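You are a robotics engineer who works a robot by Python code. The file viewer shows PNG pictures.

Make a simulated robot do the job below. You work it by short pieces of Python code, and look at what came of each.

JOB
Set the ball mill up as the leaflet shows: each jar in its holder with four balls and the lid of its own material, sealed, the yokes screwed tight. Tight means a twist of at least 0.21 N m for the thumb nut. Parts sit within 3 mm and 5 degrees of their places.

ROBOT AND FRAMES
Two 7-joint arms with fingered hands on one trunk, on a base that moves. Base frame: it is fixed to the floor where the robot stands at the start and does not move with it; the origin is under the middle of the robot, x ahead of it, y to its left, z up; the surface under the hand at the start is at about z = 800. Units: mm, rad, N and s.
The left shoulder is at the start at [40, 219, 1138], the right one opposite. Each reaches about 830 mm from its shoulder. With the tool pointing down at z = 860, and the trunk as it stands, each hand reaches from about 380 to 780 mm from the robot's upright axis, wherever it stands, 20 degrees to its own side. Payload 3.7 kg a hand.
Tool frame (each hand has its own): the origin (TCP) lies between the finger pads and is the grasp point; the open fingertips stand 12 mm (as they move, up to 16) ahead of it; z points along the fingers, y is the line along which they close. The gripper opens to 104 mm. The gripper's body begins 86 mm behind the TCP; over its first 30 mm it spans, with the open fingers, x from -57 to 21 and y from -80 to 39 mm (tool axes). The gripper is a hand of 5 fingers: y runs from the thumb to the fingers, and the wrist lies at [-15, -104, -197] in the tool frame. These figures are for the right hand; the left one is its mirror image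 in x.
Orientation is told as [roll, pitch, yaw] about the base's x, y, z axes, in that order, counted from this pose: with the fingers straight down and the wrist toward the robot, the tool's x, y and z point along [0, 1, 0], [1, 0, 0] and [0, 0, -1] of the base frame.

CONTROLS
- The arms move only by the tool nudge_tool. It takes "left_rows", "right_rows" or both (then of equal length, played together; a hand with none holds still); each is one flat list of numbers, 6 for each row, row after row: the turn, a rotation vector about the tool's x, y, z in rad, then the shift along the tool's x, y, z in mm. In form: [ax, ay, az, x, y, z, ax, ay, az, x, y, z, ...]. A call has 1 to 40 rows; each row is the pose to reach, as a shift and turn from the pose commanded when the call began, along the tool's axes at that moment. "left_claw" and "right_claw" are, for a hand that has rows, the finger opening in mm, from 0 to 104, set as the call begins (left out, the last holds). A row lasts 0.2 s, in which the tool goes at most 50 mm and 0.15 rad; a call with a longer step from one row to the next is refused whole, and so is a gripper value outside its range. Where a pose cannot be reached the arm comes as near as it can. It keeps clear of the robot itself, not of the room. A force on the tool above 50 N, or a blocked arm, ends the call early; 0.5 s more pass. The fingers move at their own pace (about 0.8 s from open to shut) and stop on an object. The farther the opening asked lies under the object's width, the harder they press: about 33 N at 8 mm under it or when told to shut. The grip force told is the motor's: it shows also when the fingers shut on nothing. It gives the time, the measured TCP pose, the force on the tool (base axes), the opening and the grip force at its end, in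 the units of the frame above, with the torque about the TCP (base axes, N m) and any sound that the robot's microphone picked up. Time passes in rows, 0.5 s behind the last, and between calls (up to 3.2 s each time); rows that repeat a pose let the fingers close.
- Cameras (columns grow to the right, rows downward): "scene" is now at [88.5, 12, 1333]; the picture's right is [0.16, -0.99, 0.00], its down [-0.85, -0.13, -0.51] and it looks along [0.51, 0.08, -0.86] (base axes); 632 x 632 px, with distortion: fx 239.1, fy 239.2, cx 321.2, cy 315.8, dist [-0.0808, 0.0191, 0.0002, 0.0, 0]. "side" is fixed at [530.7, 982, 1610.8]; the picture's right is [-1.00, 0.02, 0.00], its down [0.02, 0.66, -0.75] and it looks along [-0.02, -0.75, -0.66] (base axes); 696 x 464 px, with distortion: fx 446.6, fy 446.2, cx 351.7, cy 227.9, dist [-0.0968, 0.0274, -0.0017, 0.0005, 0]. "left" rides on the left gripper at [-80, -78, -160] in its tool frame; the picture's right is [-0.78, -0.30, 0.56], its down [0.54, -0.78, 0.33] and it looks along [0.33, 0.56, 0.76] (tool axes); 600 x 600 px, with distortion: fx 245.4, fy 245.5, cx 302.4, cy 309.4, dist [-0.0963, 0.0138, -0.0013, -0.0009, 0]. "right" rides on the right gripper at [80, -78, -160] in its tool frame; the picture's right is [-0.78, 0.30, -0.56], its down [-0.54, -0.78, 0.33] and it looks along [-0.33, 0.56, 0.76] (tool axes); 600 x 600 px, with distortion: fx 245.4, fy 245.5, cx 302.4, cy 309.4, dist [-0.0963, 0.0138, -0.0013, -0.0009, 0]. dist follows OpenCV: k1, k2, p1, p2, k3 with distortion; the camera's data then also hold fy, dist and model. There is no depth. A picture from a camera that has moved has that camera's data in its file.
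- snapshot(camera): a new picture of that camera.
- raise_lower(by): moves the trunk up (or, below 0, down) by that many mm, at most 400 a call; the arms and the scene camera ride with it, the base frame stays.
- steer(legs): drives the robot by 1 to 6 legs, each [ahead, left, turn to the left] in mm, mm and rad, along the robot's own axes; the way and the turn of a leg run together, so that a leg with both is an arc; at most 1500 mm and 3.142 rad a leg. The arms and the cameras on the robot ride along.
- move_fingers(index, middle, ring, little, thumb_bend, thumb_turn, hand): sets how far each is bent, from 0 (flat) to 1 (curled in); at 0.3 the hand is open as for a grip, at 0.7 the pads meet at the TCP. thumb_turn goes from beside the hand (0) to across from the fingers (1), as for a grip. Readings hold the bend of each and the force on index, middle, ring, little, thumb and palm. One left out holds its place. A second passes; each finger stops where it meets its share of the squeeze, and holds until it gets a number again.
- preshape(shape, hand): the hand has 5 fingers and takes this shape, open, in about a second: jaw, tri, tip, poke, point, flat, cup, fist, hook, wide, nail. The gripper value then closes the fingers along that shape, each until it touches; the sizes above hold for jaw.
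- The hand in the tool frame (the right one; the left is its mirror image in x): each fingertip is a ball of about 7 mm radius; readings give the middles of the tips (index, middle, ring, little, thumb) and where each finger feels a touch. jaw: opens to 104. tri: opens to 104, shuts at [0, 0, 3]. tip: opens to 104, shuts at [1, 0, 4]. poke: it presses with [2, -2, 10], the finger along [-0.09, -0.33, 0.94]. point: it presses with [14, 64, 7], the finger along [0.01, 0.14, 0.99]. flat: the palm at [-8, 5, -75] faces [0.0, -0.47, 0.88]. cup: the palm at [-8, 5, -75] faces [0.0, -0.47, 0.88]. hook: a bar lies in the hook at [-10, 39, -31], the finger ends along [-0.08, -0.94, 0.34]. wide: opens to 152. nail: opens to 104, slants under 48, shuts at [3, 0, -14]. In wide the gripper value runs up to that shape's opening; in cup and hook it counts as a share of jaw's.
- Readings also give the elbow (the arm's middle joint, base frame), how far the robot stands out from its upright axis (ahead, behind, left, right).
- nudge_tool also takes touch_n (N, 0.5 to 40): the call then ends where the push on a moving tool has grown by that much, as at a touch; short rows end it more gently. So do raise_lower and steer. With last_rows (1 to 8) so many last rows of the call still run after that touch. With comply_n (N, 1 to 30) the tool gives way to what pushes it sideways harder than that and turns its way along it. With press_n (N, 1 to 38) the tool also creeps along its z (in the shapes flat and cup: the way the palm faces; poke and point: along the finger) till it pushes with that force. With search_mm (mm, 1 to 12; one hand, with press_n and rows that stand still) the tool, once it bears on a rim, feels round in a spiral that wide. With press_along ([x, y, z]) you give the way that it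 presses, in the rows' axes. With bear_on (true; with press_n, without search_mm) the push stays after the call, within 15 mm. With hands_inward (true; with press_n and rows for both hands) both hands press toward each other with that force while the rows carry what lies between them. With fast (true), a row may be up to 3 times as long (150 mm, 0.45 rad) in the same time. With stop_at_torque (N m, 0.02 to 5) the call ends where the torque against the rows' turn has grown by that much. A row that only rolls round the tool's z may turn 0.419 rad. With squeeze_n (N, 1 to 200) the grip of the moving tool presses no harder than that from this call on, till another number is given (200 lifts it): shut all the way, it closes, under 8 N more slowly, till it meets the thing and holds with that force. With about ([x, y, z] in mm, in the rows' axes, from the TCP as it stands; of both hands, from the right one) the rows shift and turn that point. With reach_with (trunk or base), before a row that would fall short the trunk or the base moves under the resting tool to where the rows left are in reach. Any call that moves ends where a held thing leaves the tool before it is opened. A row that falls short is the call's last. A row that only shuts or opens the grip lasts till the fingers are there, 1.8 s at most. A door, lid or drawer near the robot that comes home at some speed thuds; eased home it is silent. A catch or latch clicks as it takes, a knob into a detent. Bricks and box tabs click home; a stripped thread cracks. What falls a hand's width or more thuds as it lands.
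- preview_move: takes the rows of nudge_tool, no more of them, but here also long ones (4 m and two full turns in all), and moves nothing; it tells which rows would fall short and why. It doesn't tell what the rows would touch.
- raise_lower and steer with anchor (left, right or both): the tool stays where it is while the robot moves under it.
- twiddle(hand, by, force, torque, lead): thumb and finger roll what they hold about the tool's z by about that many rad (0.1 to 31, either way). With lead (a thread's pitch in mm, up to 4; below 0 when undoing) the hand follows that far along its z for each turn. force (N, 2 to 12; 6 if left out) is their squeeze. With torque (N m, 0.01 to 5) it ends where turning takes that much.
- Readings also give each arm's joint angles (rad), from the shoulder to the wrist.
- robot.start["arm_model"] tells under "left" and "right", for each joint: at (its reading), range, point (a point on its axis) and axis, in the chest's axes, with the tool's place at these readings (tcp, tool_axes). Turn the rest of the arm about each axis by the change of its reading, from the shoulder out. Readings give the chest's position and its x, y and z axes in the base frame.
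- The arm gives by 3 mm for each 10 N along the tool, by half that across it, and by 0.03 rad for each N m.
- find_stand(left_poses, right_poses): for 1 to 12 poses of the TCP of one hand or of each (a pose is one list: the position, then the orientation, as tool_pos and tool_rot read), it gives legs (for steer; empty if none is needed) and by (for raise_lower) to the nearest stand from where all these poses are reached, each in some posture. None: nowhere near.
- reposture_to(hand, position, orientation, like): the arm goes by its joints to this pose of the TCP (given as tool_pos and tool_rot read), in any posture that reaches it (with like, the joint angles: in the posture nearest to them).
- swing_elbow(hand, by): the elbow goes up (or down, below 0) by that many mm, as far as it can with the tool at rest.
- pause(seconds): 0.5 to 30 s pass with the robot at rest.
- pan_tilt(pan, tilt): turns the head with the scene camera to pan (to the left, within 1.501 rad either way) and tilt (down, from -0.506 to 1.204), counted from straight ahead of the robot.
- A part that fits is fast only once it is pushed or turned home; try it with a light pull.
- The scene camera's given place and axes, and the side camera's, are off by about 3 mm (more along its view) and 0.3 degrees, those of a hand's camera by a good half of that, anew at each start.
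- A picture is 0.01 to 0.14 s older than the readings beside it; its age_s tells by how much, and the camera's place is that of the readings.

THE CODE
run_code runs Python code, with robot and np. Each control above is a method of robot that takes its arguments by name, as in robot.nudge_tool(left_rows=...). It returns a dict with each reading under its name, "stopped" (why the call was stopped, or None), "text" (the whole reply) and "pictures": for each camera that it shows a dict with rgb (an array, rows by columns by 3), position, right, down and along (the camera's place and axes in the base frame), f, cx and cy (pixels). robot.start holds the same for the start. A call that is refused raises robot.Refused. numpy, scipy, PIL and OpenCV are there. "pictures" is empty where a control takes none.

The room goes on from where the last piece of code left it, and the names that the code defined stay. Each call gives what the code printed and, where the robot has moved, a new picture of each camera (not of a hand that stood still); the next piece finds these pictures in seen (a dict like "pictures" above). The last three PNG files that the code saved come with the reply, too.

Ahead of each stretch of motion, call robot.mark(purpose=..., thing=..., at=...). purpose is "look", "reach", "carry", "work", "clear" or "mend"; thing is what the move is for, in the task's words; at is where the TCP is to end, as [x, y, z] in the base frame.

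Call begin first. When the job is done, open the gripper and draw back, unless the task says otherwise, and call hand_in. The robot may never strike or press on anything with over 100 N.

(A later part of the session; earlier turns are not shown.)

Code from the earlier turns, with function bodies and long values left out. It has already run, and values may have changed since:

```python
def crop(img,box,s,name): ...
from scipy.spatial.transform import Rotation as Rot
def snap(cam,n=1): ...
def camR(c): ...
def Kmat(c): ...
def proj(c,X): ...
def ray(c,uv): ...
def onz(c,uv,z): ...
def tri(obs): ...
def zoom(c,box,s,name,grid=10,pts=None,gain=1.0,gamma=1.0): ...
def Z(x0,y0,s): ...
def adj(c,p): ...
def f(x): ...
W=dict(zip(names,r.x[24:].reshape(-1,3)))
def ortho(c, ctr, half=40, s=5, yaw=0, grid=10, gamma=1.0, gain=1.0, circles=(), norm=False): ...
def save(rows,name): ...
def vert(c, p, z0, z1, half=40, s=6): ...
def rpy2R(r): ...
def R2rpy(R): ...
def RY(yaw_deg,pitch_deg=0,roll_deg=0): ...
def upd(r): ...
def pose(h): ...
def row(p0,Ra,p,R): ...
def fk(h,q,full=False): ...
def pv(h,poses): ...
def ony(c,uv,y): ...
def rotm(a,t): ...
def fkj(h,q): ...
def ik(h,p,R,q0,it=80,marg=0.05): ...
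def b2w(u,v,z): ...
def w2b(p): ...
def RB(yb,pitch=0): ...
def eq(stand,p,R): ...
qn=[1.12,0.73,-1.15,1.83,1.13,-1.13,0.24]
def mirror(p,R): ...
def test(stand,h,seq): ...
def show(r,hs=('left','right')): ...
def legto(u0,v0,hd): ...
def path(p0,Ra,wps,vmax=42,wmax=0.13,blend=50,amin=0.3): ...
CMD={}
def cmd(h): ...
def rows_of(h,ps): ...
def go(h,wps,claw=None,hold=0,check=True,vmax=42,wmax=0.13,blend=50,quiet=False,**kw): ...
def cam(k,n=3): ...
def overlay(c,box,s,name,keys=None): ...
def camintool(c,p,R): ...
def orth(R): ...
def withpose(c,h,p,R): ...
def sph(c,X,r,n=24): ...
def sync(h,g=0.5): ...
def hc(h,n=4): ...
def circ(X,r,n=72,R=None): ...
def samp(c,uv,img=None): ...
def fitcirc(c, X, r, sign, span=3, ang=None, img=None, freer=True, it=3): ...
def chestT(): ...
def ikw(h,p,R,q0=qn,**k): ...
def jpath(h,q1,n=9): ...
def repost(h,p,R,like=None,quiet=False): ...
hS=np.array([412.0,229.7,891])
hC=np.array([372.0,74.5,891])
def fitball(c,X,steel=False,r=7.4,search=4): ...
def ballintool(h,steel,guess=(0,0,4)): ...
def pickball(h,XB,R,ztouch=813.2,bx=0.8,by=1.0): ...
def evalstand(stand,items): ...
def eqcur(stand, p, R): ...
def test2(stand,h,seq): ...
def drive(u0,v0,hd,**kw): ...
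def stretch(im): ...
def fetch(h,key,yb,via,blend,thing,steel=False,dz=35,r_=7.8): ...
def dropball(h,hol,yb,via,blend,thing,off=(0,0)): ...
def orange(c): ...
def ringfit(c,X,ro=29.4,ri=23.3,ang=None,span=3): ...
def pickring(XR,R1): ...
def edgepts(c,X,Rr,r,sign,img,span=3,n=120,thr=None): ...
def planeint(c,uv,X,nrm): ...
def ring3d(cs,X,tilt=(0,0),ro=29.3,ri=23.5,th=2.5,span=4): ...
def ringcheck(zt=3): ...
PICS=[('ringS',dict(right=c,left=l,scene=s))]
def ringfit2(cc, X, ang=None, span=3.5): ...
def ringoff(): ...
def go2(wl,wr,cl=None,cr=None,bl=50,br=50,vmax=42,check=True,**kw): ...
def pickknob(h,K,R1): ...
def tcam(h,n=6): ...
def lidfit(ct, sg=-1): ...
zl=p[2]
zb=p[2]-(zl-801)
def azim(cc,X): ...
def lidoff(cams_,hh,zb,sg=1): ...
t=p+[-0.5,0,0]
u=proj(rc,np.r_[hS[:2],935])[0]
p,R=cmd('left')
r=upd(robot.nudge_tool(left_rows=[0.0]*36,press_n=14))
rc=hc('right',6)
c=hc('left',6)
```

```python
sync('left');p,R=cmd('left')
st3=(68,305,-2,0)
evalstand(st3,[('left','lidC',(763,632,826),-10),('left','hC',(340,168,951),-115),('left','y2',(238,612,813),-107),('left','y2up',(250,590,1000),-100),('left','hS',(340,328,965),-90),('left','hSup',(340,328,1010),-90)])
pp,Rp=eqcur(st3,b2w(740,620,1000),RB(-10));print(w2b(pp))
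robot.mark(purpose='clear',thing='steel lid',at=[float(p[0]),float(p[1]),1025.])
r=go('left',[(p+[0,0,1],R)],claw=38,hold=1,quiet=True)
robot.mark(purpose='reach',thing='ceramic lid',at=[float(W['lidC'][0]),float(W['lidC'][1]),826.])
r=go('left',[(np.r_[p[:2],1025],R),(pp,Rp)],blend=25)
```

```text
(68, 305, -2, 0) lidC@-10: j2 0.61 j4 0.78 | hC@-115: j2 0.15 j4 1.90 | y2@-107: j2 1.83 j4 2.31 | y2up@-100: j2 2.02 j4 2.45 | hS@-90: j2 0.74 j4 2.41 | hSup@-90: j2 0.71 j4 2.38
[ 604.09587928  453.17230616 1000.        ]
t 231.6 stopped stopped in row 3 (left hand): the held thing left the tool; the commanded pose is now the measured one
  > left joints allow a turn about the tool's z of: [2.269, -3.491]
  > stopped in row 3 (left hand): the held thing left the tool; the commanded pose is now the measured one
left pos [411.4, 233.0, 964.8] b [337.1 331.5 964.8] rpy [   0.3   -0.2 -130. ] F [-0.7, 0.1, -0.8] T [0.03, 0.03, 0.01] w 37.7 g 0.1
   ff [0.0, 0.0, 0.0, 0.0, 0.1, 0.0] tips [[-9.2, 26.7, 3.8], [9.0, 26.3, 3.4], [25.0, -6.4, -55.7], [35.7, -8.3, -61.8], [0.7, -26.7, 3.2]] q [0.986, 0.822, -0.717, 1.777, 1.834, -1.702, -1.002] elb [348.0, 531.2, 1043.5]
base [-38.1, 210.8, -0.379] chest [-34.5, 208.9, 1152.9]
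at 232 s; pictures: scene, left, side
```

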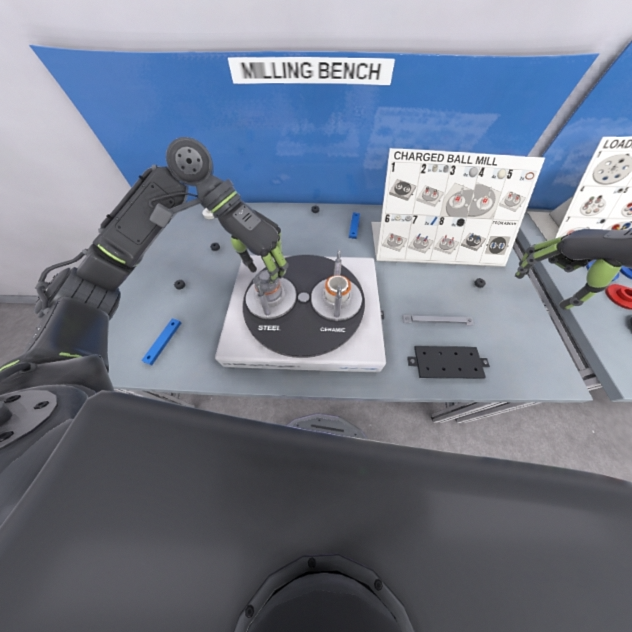

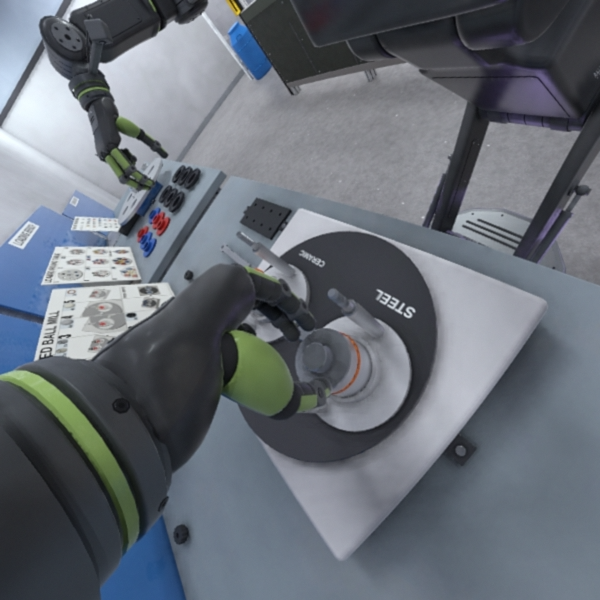

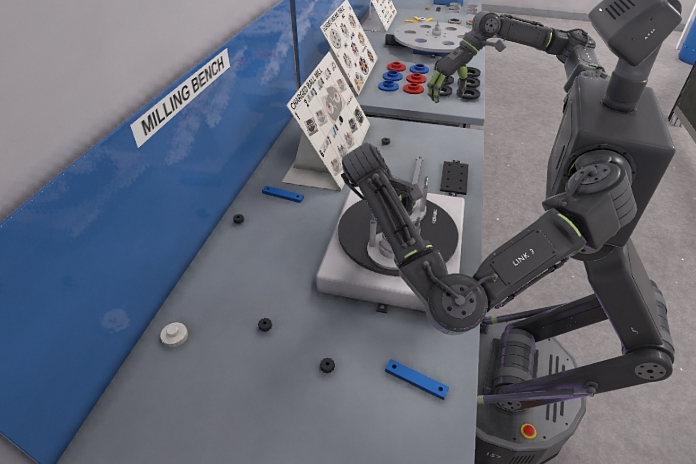

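```python
sync('left')
y1c=w2b((W['y1a']+W['y1b'])/2);d=w2b(W['y1a']-W['y1b']);y1yaw=np.degrees(np.arctan2(d[1],d[0]))-90;print(y1c,y1yaw)
for st in [(42,202,-35,0),(40,180,-35,0),(40,190,-42,0)]:
    evalstand(st,[('left','lidC',(763,632,826),0),('left','hC',(340,168,951),-125),('left','hCup',(340,168,1035),-125),('left','y1',(704,102,813),y1yaw),('left','y1up',(704,102,860),y1yaw)])
    print(test2(st,'left',[((740,620,1000),-10),((763,632,826),0),((740,600,950),-10),((500,300,1035),-80),((340,168,1035),-125),((340,168,951),-125),((340,168,1035),-125),((600,130,1000),-100),((704,102,860),y1yaw),((704,102,813),y1yaw)]))
    for nm,pb,yb in (('y1',(704,102,813),y1yaw),('hC',(340,168,951),-125),('lidC',(763,632,826),0)):
        p_,R_=eq(st,b2w(*pb),RB(yb));q,e1,e2,pts=ik('left',p_-[0,0,1153],R_,qn)
        Rs=Rot.from_euler('z',np.radians(st[2])).as_matrix();print('  ',nm,'elbow',(Rs@pts[3]+[st[0],st[1],1153]).round(),'wrist',(Rs@pts[5]+[st[0],st[1],1153]).round())
```

```text
[704.39868514 102.18080471 812.10124265] -97.7227041202402
(42, 202, -35, 0) lidC@0: j2 1.59 j4 0.99 | hC@-125: j2 1.21 j4 2.46 | hCup@-125: j2 1.15 j4 2.41 | y1@-97.7227041202402: j2 0.68 j4 0.86 | y1up@-97.7227041202402: j2 0.72 j4 0.94
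every row is in reach
   y1 elbow [ 495.  373. 1040.] wrist [ 733.  204. 1010.]
   hC elbow [ 460.  530. 1100.] wrist [ 412.  245. 1148.]
   lidC elbow [ 394.  609. 1144.] wrist [ 659.  647. 1023.]
(40, 180, -35, 0) lidC@0: j2 1.57 j4 0.88 | hC@-125: j2 1.27 j4 2.46 ERR5 | hCup@-125: j2 1.25 j4 2.43 | y1@-97.7227041202402: j2 0.73 j4 0.89 | y1up@-97.7227041202402: j2 0.77 j4 0.97
every row is in reach
   y1 elbow [ 492.  368. 1040.] wrist [ 733.  204. 1010.]
   hC elbow [ 442.  530. 1095.] wrist [ 419.  242. 1148.]
   lidC elbow [ 396.  583. 1138.] wrist [ 659.  647. 1023.]
(40, 190, -42, 0) lidC@0: j2 1.73 j4 0.95 | hC@-125: j2 1.39 j4 2.46 ERR18 | hCup@-125: j2 1.37 j4 2.46 ERR7 | y1@-97.7227041202402: j2 0.92 j4 1.04 | y1up@-97.7227041202402: j2 0.96 j4 1.11
left hand would fall short: row 5, 6, 7, 9, 10 (row 5: joint 4 at its end (1 is at the shoulder); short by 24.0 mm and 0.087 rad; another posture of the arm reaches the last pose; with reach_with the robot looks for a place from which the rows are in reach)
   y1 elbow [ 506.  387. 1043.] wrist [ 733.  204. 1010.]
   hC elbow [ 459.  524. 1106.] wrist [ 438.  234. 1146.]
   lidC elbow [ 451.  534. 1197.] wrist [ 658.  647. 1023.]
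at 232 s; pictures: scene, side
```

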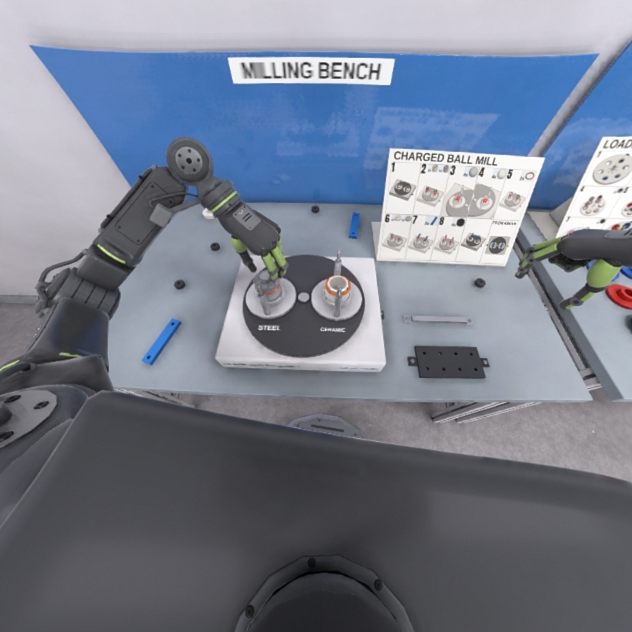

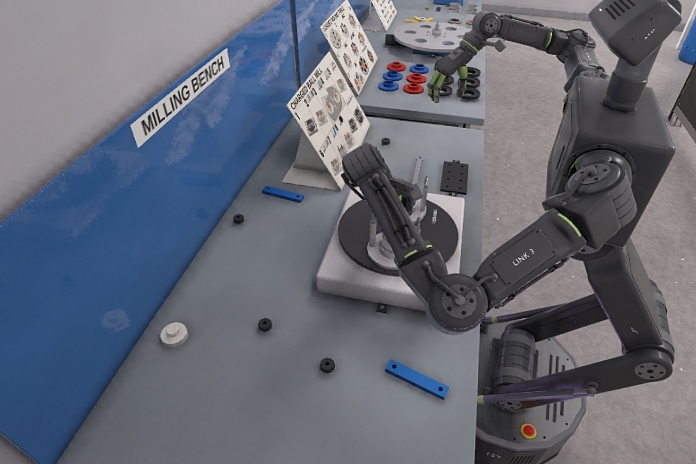

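```python
p,R=cmd('left');st3=(52,340,-9,0)
pp,Rp=eqcur(st3,b2w(735,620,1005),RB(-10));print(w2b(pp))
r=go('left',[(np.r_[p[:2],1025],R),(pp,Rp)],blend=25,quiet=True);print(r['stopped'])
assert r['stopped'] is None
r=drive(*st3[:3])
```

```text
[ 579.93297713  500.76369312 1005.        ]
None
t 238.1 stopped None
left pos [869.2, 405.2, 1004.4] b [ 734.7  616.4 1004.4] rpy [ -0.1   0.1 -25. ] F [-0.5, -0.3, -0.3] T [0.01, -0.02, 0.0] w 37.7 g 0.0
   ff [0.0, 0.0, 0.0, 0.0, 0.0, 0.0] tips [[-9.2, 26.7, 3.8], [9.0, 26.3, 3.4], [25.2, -5.8, -54.2], [37.2, -9.0, -62.1], [0.7, -26.7, 3.2]] q [1.222, 0.843, -0.763, 1.265, 1.019, -1.361, 0.211] elb [557.1, 617.7, 1088.8]
right pos [365.8, -169.8, 1030.4] b [ 397.3  -69.3 1030.4] rpy [-0.3  0.1 17.6] F [1.0, 0.2, -0.4] T [-0.02, -0.02, -0.04] w 71.9 g 0.0
   ff [0.0, 0.0, 0.0, 0.1, 0.1, 0.0] tips [[8.2, 42.5, 4.2], [-9.1, 41.8, 3.3], [-25.6, -7.0, -56.5], [-35.6, -8.2, -62.5], [0.7, -44.3, 3.6]] q [1.838, 1.539, -1.581, 1.986, 1.854, -1.176, -0.288] elb [-17.7, -203.0, 1161.8]
base [140.7, 312.5, -0.425] chest [141.9, 311.9, 1151.8]
at 238 s; pictures: scene, right, left, side
```

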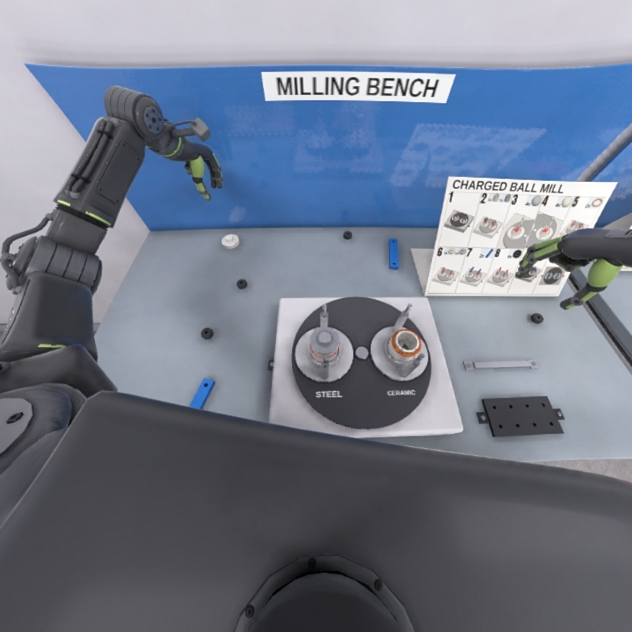

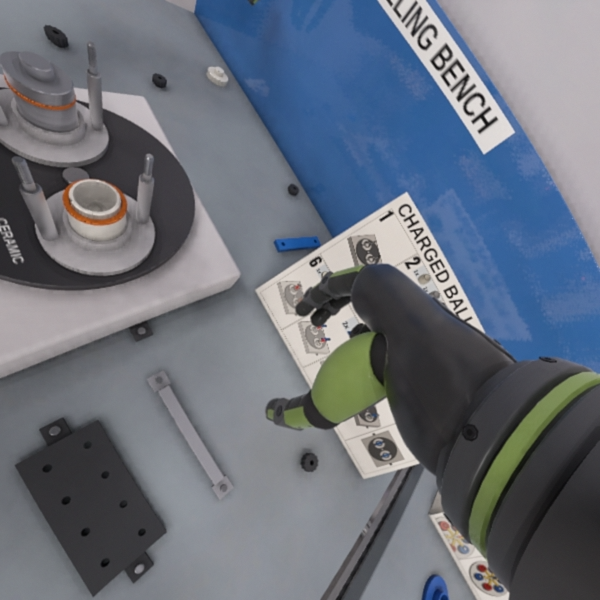

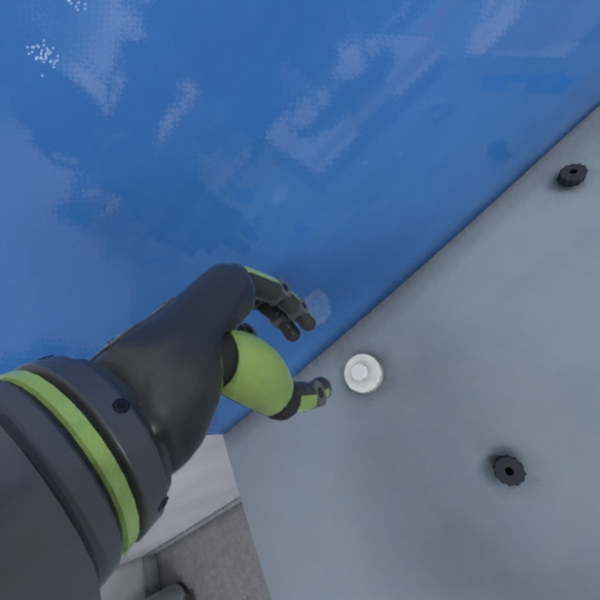

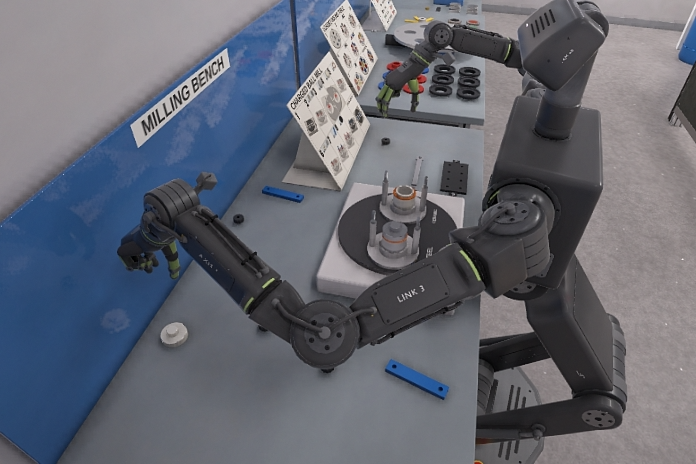

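```python
c=hc('left',4)
print([w2b(x).round() for x in onz(c,[(300,369),(370,311),(500,195)],801)])
X=W['lidC'].copy();k=fitcirc(c,np.r_[X[:2],813.5],27.7,-1,span=4,ang=[(270,90)],freer=False);print(k,w2b(k[0]))
R1=RB(-15)
r=go('left',[(np.r_[k[0][:2],900],R1),(np.r_[k[0][:2],850],R1)],blend=20)
sync('left',0.6);c=hc('left',8)
f_=fitcirc(c,np.r_[k[0][:2],813.5],27.7,-1,span=3,ang=[(270,90)],freer=False);print(f_,cmd('left')[0])
save([ortho(c,f_[0],45,6,circles=(27.7,),norm=True),ortho(c,f_[0]+[0,0,12],45,6,circles=(12,),norm=True)],'a.png')
```

```text
[array([838., 726., 801.]), array([835., 567., 801.]), array([836., 306., 801.])]
(array([900.07875755, 415.37411804, 813.5       ]), 27.7, np.float64(0.267669098860182), np.int64(45)) [761.90258502 634.17811273 813.5       ]
t 239.6 stopped None
  > left joints allow a turn about the tool's z of: [0.524, -1.571]
left pos [898.0, 414.5, 850.4] b [760.1 632.8 850.4] rpy [ -0.1   0.1 -30.2] F [-0.6, -1.3, -0.6] T [0.0, -0.02, 0.04] w 37.7 g 0.0
   ff [0.0, 0.0, 0.1, 0.0, 0.1, 0.1] tips [[-9.2, 26.7, 3.8], [9.0, 26.3, 3.4], [25.2, -5.8, -54.2], [37.2, -9.0, -62.1], [0.7, -26.7, 3.2]] q [1.005, 0.744, -0.75, 0.97, 1.056, -1.011, -0.082] elb [545.0, 592.7, 1035.7]
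base [140.6, 312.5, -0.425] chest [141.6, 311.7, 1151.8]
sync [-1.3 -1.4  0.4] [-0.07  0.17 -0.23]
(array([900.01469772, 415.6579335 , 813.5       ]), 27.7, np.float64(0.12005298869869208), np.int64(43)) [899.28159633 414.53534266 850.22433504]
at 240 s; pictures: scene, left, side, a.png
```

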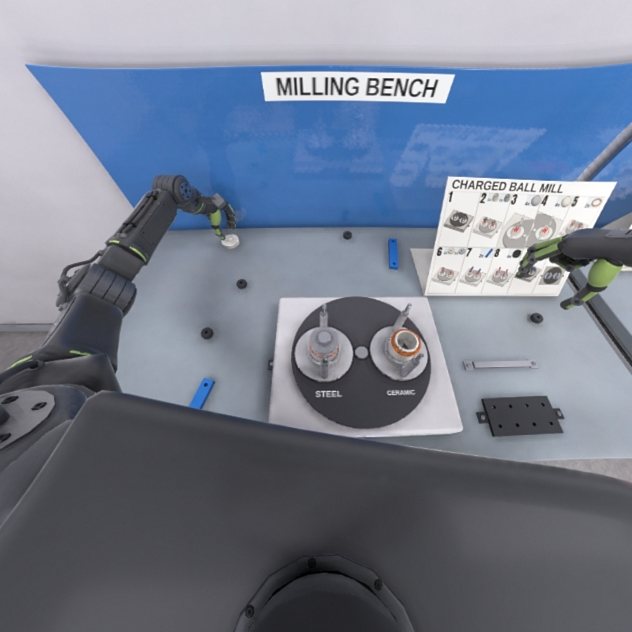

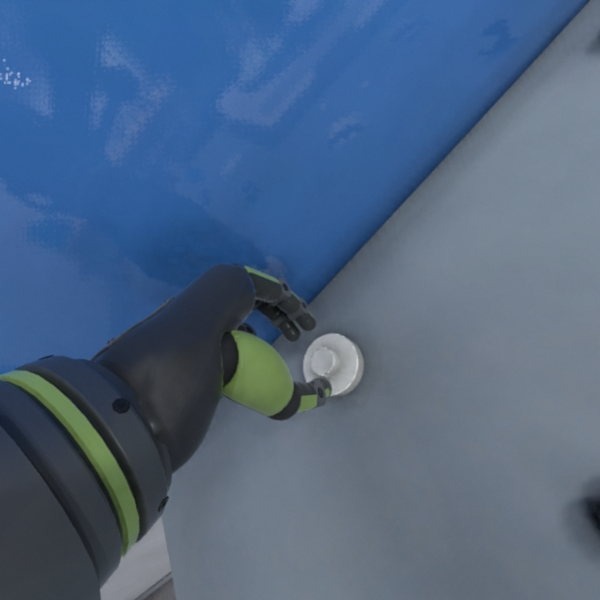

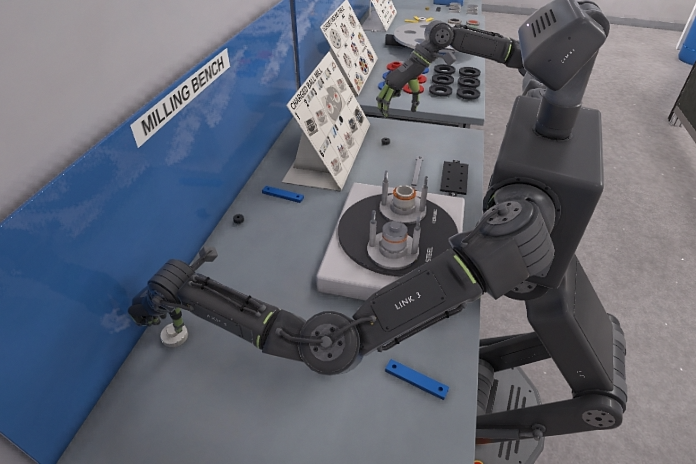

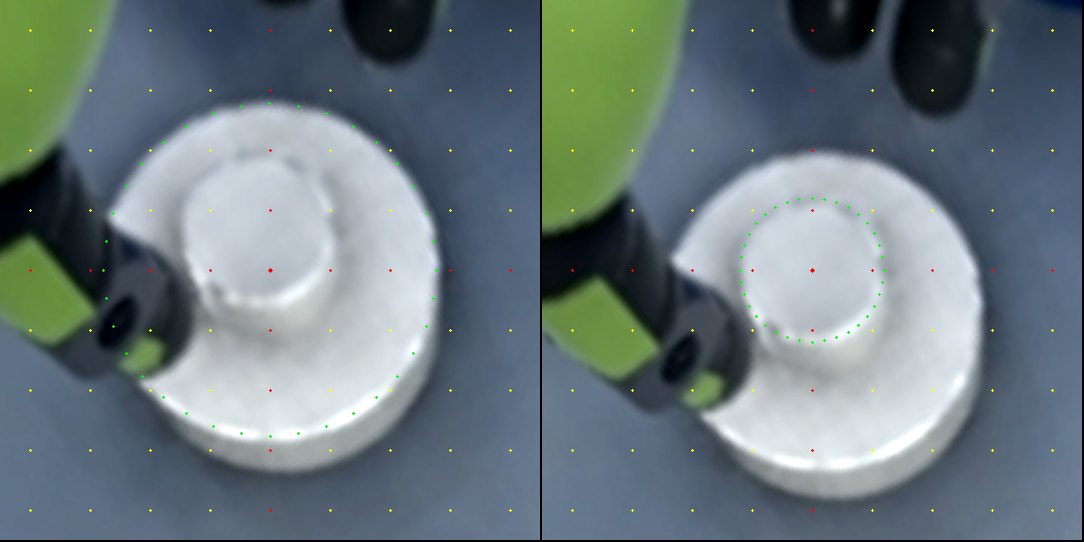

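```python
def pickknob(h,K,R1):
    t=K-R1@np.array([0,0.8,0])
    r=go(h,[(np.r_[t[:2],830],R1)],vmax=12,quiet=True)
    r=go(h,[(np.r_[t[:2],821],R1)],vmax=2.5,touch_n=2,quiet=True);print(r['stopped'],r[h+'_tool_pos'],r[h+'_finger forces'])
    sync(h);p,R=cmd(h)
    return go(h,[(p+[0,0,0.4],R)],claw=10,hold=3,squeeze_n=16)
r=pickknob('left',f_[0],R1)
lidfit(tcam('left'))
p,R=cmd('left');zl=p[2]
assert r['left_finger forces'][4]>8
robot.mark(purpose='carry',thing='ceramic lid',at=[372,74.5,951])
r=go('left',[(p+[0,0,10],R)],vmax=6,hold=1)
ct=tcam('left');k,f_=lidfit(ct);zoom(ct,(255,300,365,410),7,'a.png',20)
```

```text
stopped in row 4 (left hand): the force on the tool changed by as much as was asked; the commanded pose now lies on the row's line, as far along as the tool got [899.2, 416.8, 826.2] [0.1, 0.8, 0.1, 0.1, 0.0, 0.0]
t 243.7 stopped None
  > left joints allow a turn about the tool's z of: [0.524, -1.571]
left pos [899.6, 416.1, 826.4] b [761.3 634.8 826.4] rpy [ -0.1   0.1 -29.8] F [-0.8, 0.3, 0.3] T [-0.01, -0.02, 0.0] w 18.4 g 11.3
   ff [4.8, 4.8, 0.1, 0.0, 9.9, 0.1] tips [[-9.6, 17.0, 3.8], [8.7, 14.8, 3.5], [24.9, -6.3, -64.2], [35.7, -6.1, -69.2], [0.4, -15.5, 3.0]] q [0.97, 0.728, -0.747, 0.942, 1.049, -0.96, -0.094] elb [541.9, 593.1, 1025.7]
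    left_mean force [0.08, 0.1, -0.21]
    left_touch [[-6.9, 13.0, 4.3], [6.5, 10.9, 3.3], None, None, [-1.0, -10.7, 3.1]]
base [140.6, 312.5, -0.425] chest [141.7, 311.7, 1151.8]
knob [ 2.3 -1.4 -1. ] 0.25 flange [  1.8  -1.7 -12.5] 0.1
t 245.2 stopped None
  > left joints allow a turn about the tool's z of: [0.524, -1.571]
left pos [899.8, 415.8, 834.6] b [761.5 634.5 834.6] rpy [ -0.1   0.1 -29.8] F [-0.1, 0.5, -0.2] T [-0.01, 0.01, 0.02] w 16.9 g 15.9
   ff [7.3, 7.2, 0.1, 0.0, 13.5, 0.1] tips [[-9.6, 17.0, 3.8], [8.7, 14.8, 3.5], [26.0, -4.3, -65.6], [36.1, -4.8, -71.0], [0.4, -15.5, 3.0]] q [0.984, 0.735, -0.744, 0.953, 1.047, -0.981, -0.089] elb [544.5, 593.6, 1029.7]
    left_touch [[-7.3, 13.2, 4.7], [5.5, 11.6, 3.3], None, None, [-0.8, -10.0, 3.2]]
base [140.6, 312.5, -0.425] chest [141.7, 311.7, 1151.8]
knob [ 2.4 -1.7 -1. ] 0.29 flange [  1.6  -1.7 -12.5] 0.1
at 245 s; pictures: scene, left, side, a.png
```

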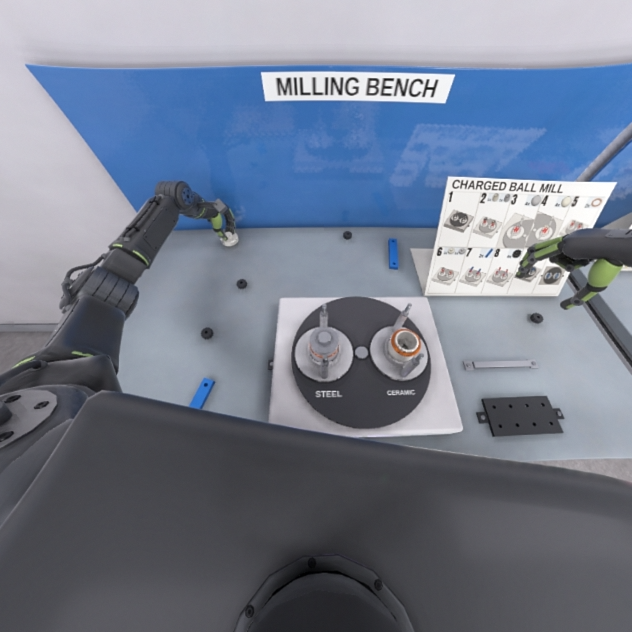

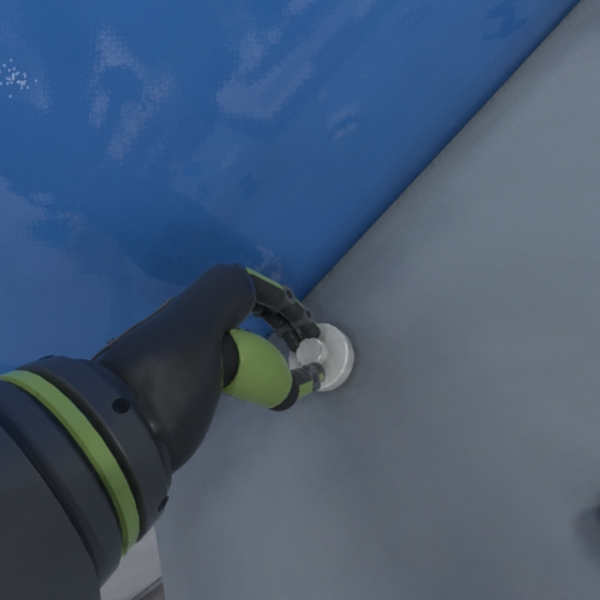

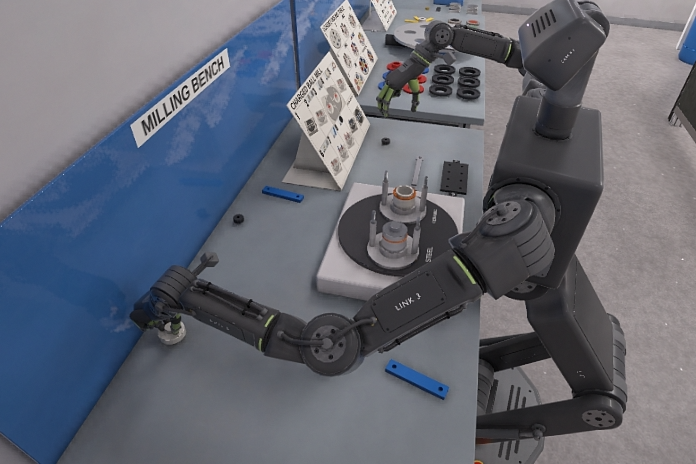

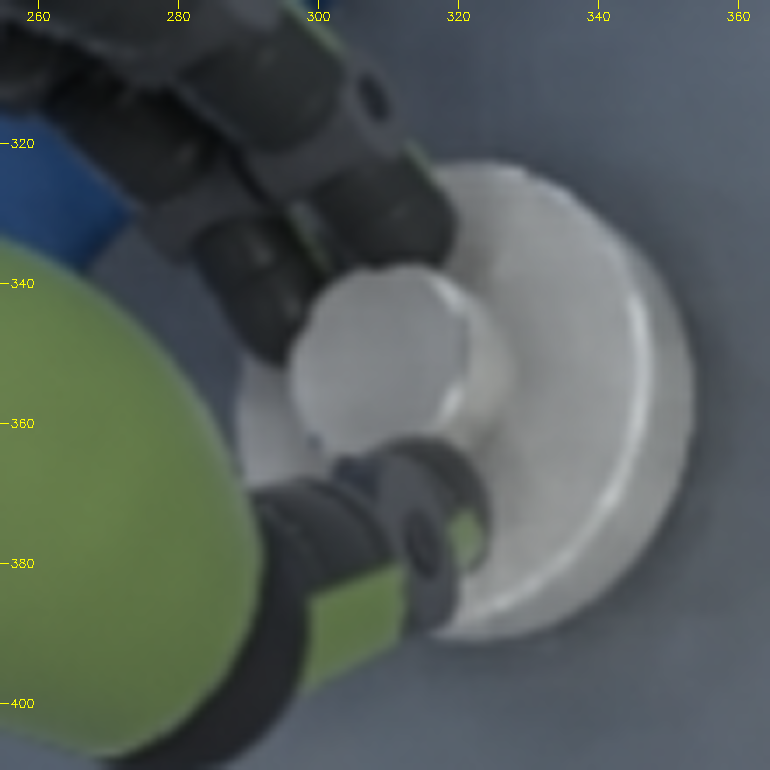

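```python
p,R=cmd('left');R2=RB(-115);t=hC+[-0.6,0,0]-R2@np.array([f_[1],f_[0],0])
r=go('left',[(b2w(730,600,960),RB(-25)),(b2w(500,300,1035),RB(-80)),(np.r_[t[:2],1035],R2),(np.r_[t[:2],962],R2)],blend=[50,70,22],vmax=38,hold=2)
sync('left',0.6);c=hc('left',8);rc=hc('right',8)
p,R=cmd('left');zb=p[2]-(zl-801);print(p,zb)
sol=lidoff([c,rc],hC,zb,sg=-1)
print('lid by tool',p+R@np.array([f_[1],f_[0],0]))
u=proj(rc,np.r_[hC[:2],935])[0]
save([zoom(c,(265,300,385,420),6,None,20),zoom(rc,(u[0]-45,u[1]-45,u[0]+45,u[1]+45),8,None,10)],'a.png')
u2=proj(PICS[0][1]['right'],np.r_[hC[:2],900])[0];save([stretch(zoom(PICS[0][1]['right'],(u2[0]-60,u2[1]-60,u2[0]+60,u2[1]+60),5,None,20))],'b.png')
```

```text
t 250.5 stopped None
  > left joints allow a turn about the tool's z of: [2.269, -2.793]
left pos [374.0, 72.6, 958.5] b [342.5 166.9 958.5] rpy [-1.000e-01 -1.000e-01 -1.298e+02] F [-0.5, -0.1, -0.5] T [0.02, -0.02, -0.01] w 17.8 g 15.9
   ff [8.6, 6.1, 0.1, 0.2, 14.0, 0.0] tips [[-8.8, 16.9, 3.2], [9.6, 14.2, 2.2], [26.0, -4.3, -65.6], [36.1, -4.8, -71.0], [0.4, -15.5, 3.0]] q [1.115, 0.105, -1.087, 1.861, 1.382, -1.452, -0.258] elb [537.1, 392.6, 1022.6]
    left_mean force [0.05, -0.25, -0.73]
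    left_touch [[-7.2, 12.3, 3.3], [7.0, 11.0, 4.2], None, None, [-0.7, -11.1, 3.5]]
base [140.6, 312.5, -0.425] chest [140.6, 311.2, 1152.3]
sync [ 0.9 -2.5 -2.6] [0.02 0.08 0.15]
[374.3385774   73.12042475 960.45181331] 934.8543065563001
seal [370.8  73.6 923. ] 0.1 top [376.2  73.9 947.4] 0.48 bottom [372.3  73.1 934.9] 0.27 d [ 1.45 -0.51] k [-0.05  0.59]
seal [371.8  74.3 923. ] 0.12 top [370.5  76.4 947.4] 0.66 bottom [372.3  70.2 934.9] 0.13 d [ 0.46 -4.03] k [-0.41 -0.75]
[ 1.56 -2.06 -2.63] [-0.01  0.    0.01 -0.  ]
lid by tool [371.95855651  72.98093088 960.45370853]
at 251 s; pictures: scene, left, side, a.png, b.png
```

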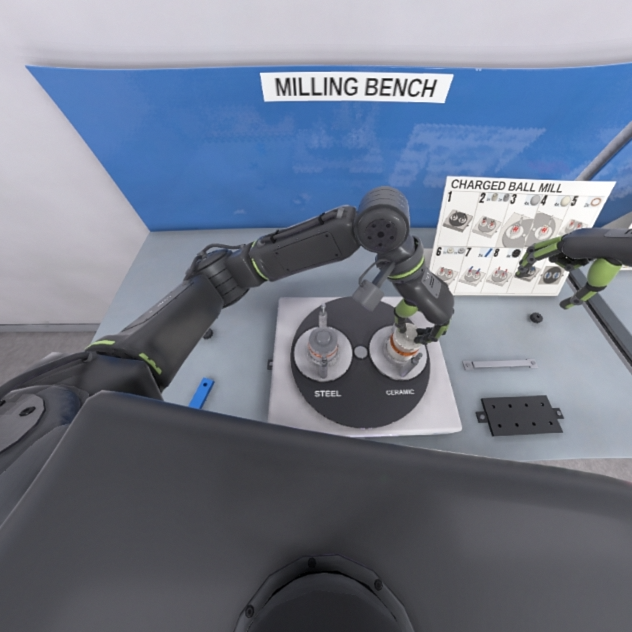

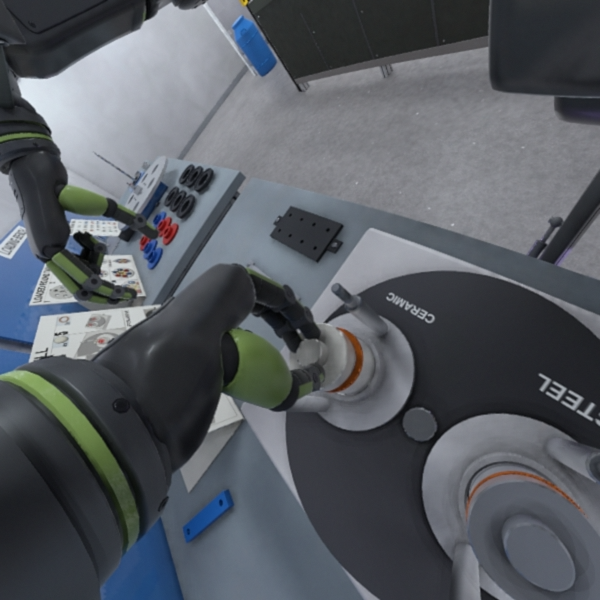

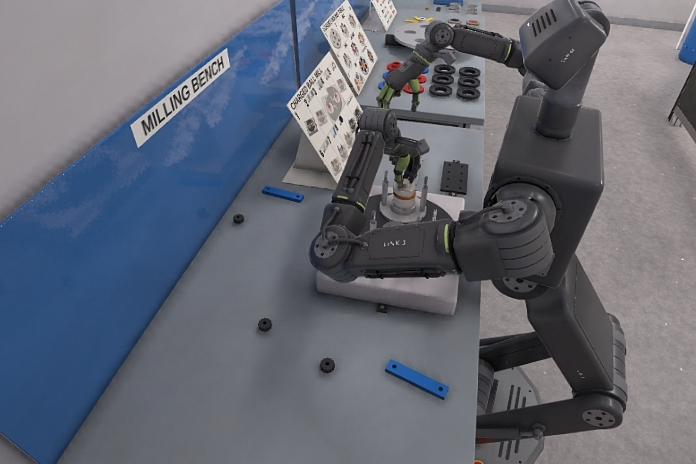

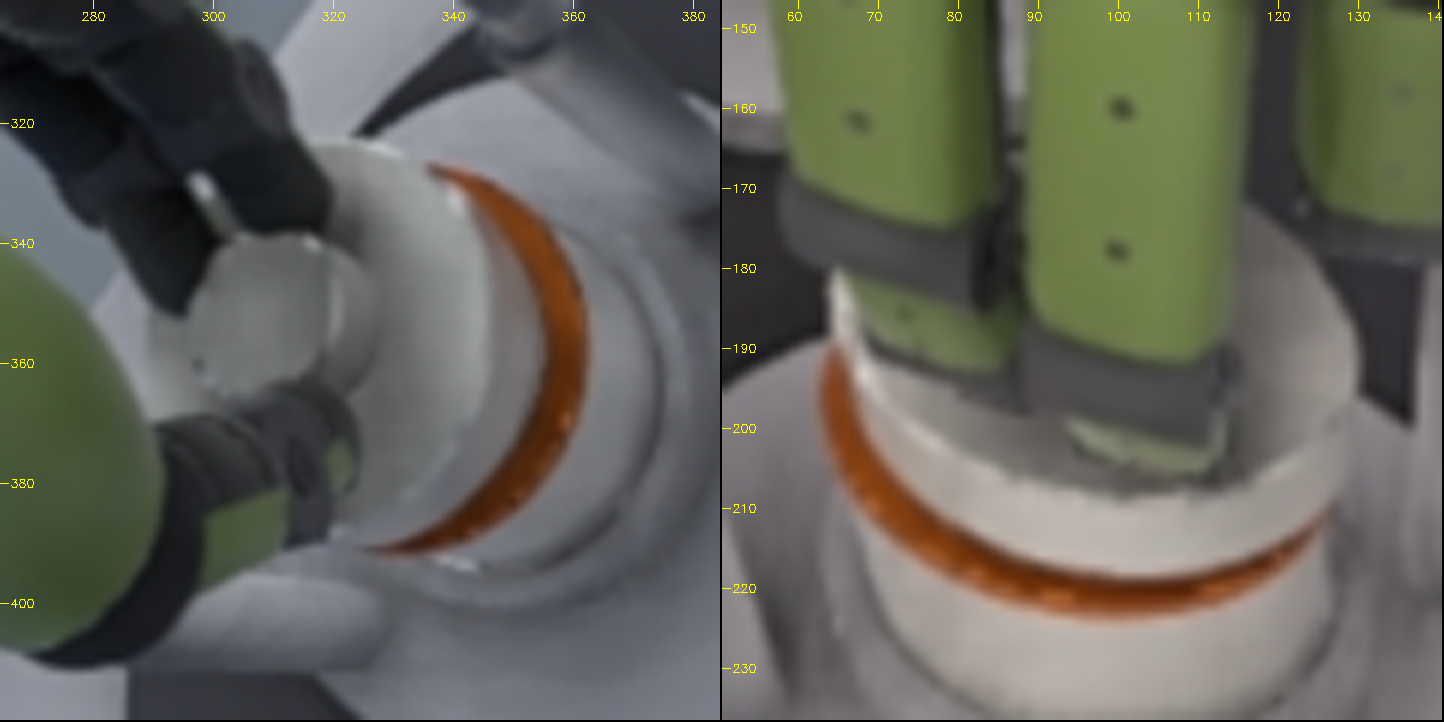

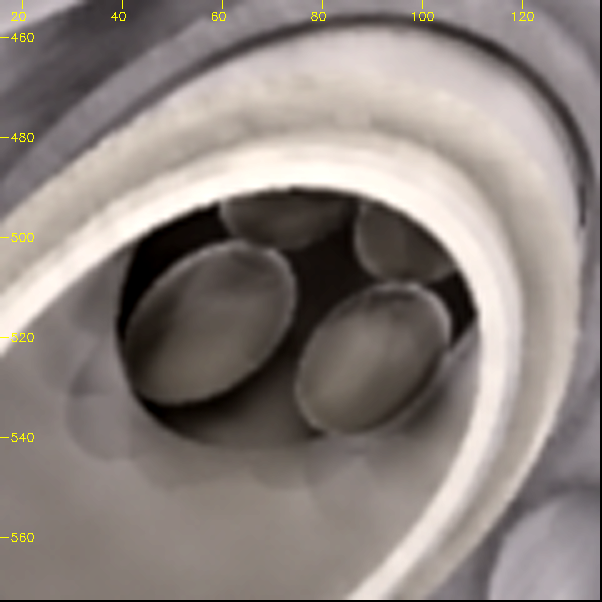

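```python
t=p+[-1.5,2.0,0]
r=go('left',[(t,R)],vmax=2,hold=1,quiet=True)
c=hc('left',8);rc=hc('right',8);sol=lidoff([c,rc],hC,zb,sg=-1)
assert np.linalg.norm(sol[:2])<1.6
t=t-np.r_[sol[:2],0]*0.8
r=go('left',[(t-[0,0,2],R),(t-[0,0,14],R)],vmax=2.5,blend=1,touch_n=5)
c=hc('left',6);rc=hc('right',6)
save([zoom(c,(265,300,385,420),6,None,20),zoom(rc,(u[0]-45,u[1]-45,u[0]+45,u[1]+45),8,None,10)],'a.png')
```

```text
seal [370.2  74.9 923. ] 0.1 top [371.2  74.5 947.4] 0.35 bottom [371.   74.9 934.9] 0.11 d [ 0.78 -0.01] k [-0.06  0.6 ]
seal [371.6  74.3 923. ] 0.12 top [371.   71.1 947.4] 0.15 bottom [371.4  71.3 934.9] 0.09 d [-0.17 -2.99] k [-0.41 -0.75]
[ 0.83 -1.34 -2.24] [-0.07  0.02  0.07 -0.02]
t 253.3 stopped stopped in row 7 (left hand): the force on the tool changed by as much as was asked; the commanded pose now lies on the row's line, as far along as the tool got
  > left joints allow a turn about the tool's z of: [2.269, -2.793]
  > stopped in row 7 (left hand): the force on the tool changed by as much as was asked; the commanded pose now lies on the row's line, as far along as the tool got
left pos [372.7, 74.9, 952.0] b [340.6 168.8 952. ] rpy [-2.000e-01 -1.000e-01 -1.298e+02] F [0.0, 0.4, 1.0] T [0.03, 0.0, -0.03] w 18.1 g 15.9
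   ff [9.5, 6.7, 0.0, 0.0, 15.3, 0.0] tips [[-9.1, 15.6, 3.2], [9.6, 14.2, 2.2], [26.0, -4.3, -65.6], [36.1, -4.8, -71.0], [0.9, -15.6, 2.7]] q [1.101, 0.113, -1.098, 1.873, 1.37, -1.443, -0.258] elb [537.0, 392.8, 1019.7]
    left_touch [[-7.2, 11.8, 3.5], [6.6, 11.5, 4.1], None, None, [-1.5, -10.6, 2.3]]
base [140.6, 312.5, -0.425] chest [140.6, 311.3, 1152.3]
at 253 s; pictures: scene, left, side, a.png
```

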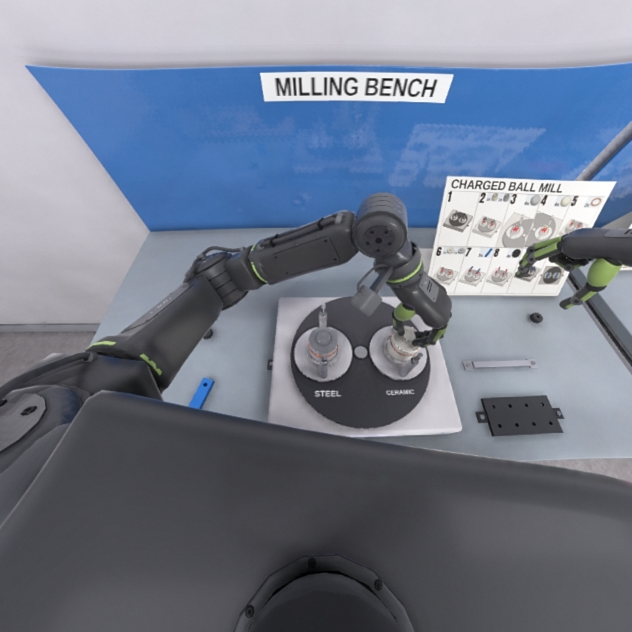

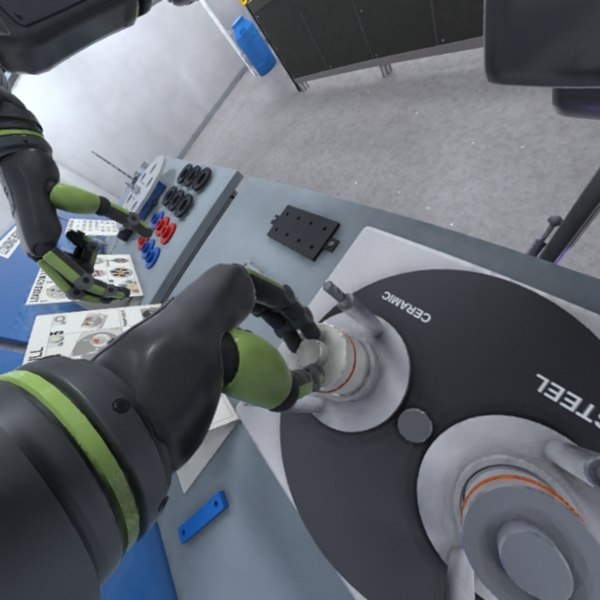

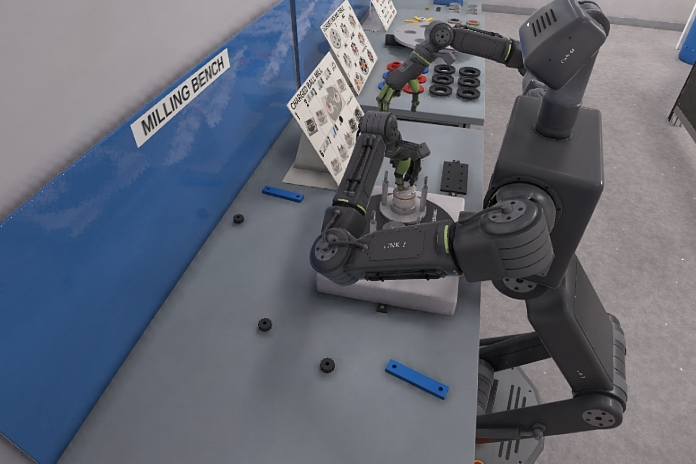

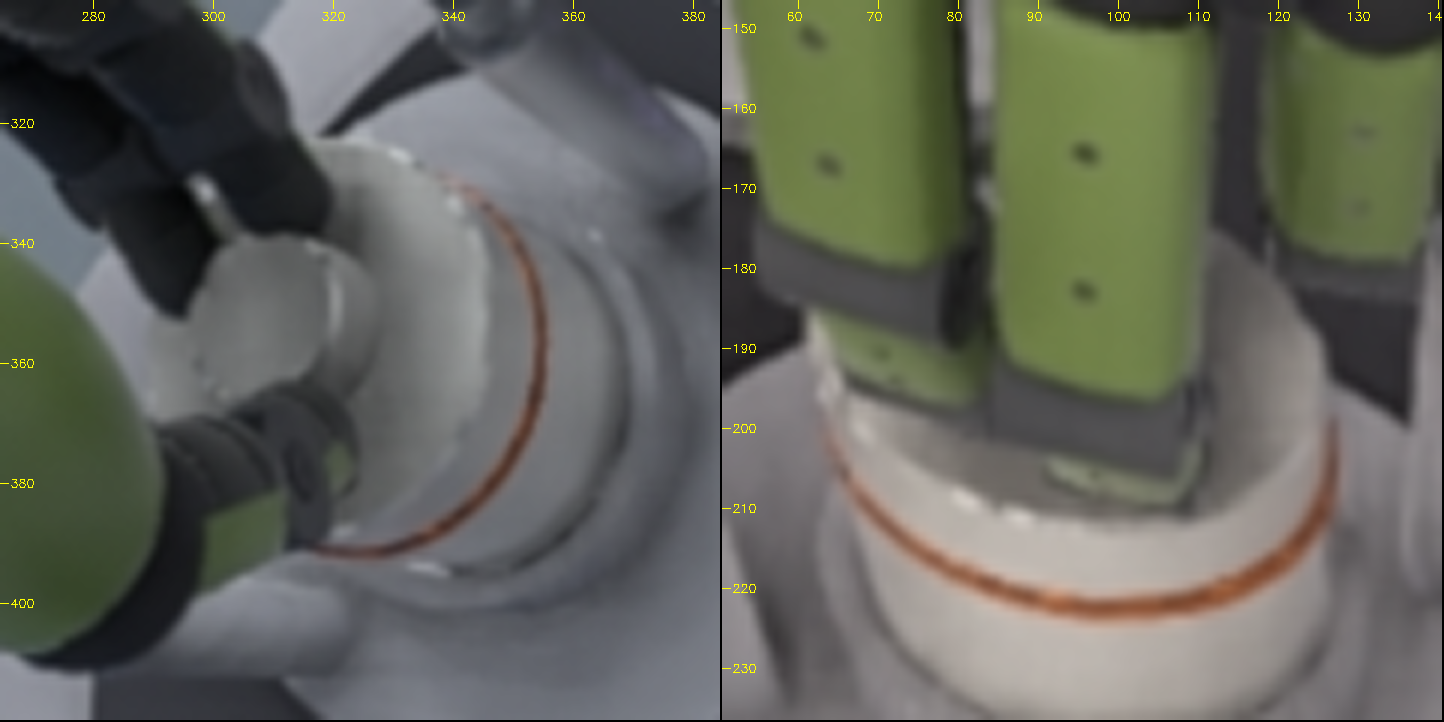

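```python
sync('left');p,R=cmd('left')
robot.mark(purpose='work',thing='ceramic lid',at=[float(v) for v in p])
r=upd(robot.nudge_tool(left_rows=[0,0,0,0,0,1.5, 0,0,0,0,0,3, 0,0,0,0,0,4, 0,0,0,0,0,4]));print(r['stopped'],r['left_wrist_force'],r['left_tool_pos'])
CMD['left']=(p-[0,0,4],R)
robot.mark(purpose='clear',thing='ceramic lid',at=[float(p[0]),float(p[1]),1025.])
r=go('left',[(p+[0,0,1.5],R)],claw=40,hold=2,vmax=4,quiet=True);print(r['stopped'],r['left_wrist_force'],r['left_finger forces'])
if 'left' not in CMD: sync('left')
y1w=(W['y1a']+W['y1b'])/2
robot.mark(purpose='reach',thing='yoke',at=[float(y1w[0]),float(y1w[1]),813.])
r=go('left',[(np.r_[p[:2],1022],R),(b2w(615,200,1010),RB(y1yaw))],blend=25)
assert r['stopped'] is None
r=drive(52,170,-29,anchor='left')
```

```text
None [0.9, 1.4, 7.7] [372.8, 74.8, 952.1]
None [0.4, -0.7, -0.3] [0.0, 0.0, 0.0, 0.0, 0.1, 0.0]
t 258.5 stopped None
  > left joints allow a turn about the tool's z of: [0.349, -2.618]
left pos [646.4, 34.9, 1013.4] b [ 615.3  201.  1013.4] rpy [ 2.000e-01  1.000e-01 -1.128e+02] F [-0.8, 1.2, 0.7] T [-0.02, 0.0, 0.01] w 40.9 g 0.0
   ff [0.0, 0.0, 0.0, 0.1, 0.0, 0.0] tips [[-9.0, 28.0, 4.2], [8.3, 26.7, 3.9], [25.1, -7.7, -55.1], [36.6, -7.6, -61.9], [0.2, -28.6, 3.4]] q [1.41, 0.044, -0.892, 0.873, 1.464, -1.508, -0.806] elb [553.6, 364.5, 1113.1]
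base [140.6, 312.5, -0.425] chest [140.7, 310.3, 1150.7]
t 262.6 stopped None
left pos [645.0, 34.5, 1012.1] b [ 614.1  200.3 1012.1] rpy [ 2.000e-01  1.000e-01 -1.128e+02] F [0.6, -0.5, -0.6] T [-0.02, -0.03, 0.0] w 40.9 g 0.1
   ff [0.0, 0.0, 0.0, 0.0, 0.0, 0.0] tips [[-9.0, 28.0, 4.2], [8.3, 26.7, 3.9], [25.1, -7.7, -55.1], [36.6, -7.6, -61.9], [0.2, -28.6, 3.4]] q [1.04, 1.0, -0.592, 1.597, 1.721, -1.599, -0.695] elb [577.1, 351.5, 1074.3]
right pos [142.3, -377.9, 1030.0] b [ 235.3 -328.2 1030. ] rpy [-0.3 -0.1 -2.1] F [-0.1, 0.1, -0.8] T [0.0, 0.01, -0.03] w 71.9 g 0.0
   ff [0.1, 0.0, 0.0, 0.0, 0.0, 0.0] tips [[8.2, 42.5, 4.2], [-9.1, 41.8, 3.3], [-25.6, -7.0, -56.5], [-35.6, -8.2, -62.5], [0.7, -44.3, 3.6]] q [1.84, 1.536, -1.58, 1.983, 1.855, -1.18, -0.288] elb [-225.0, -280.0, 1159.8]
base [99.3, 149.6, -0.769] chest [95.3, 149.4, 1150.0]
at 263 s; pictures: scene, right, left, side
```

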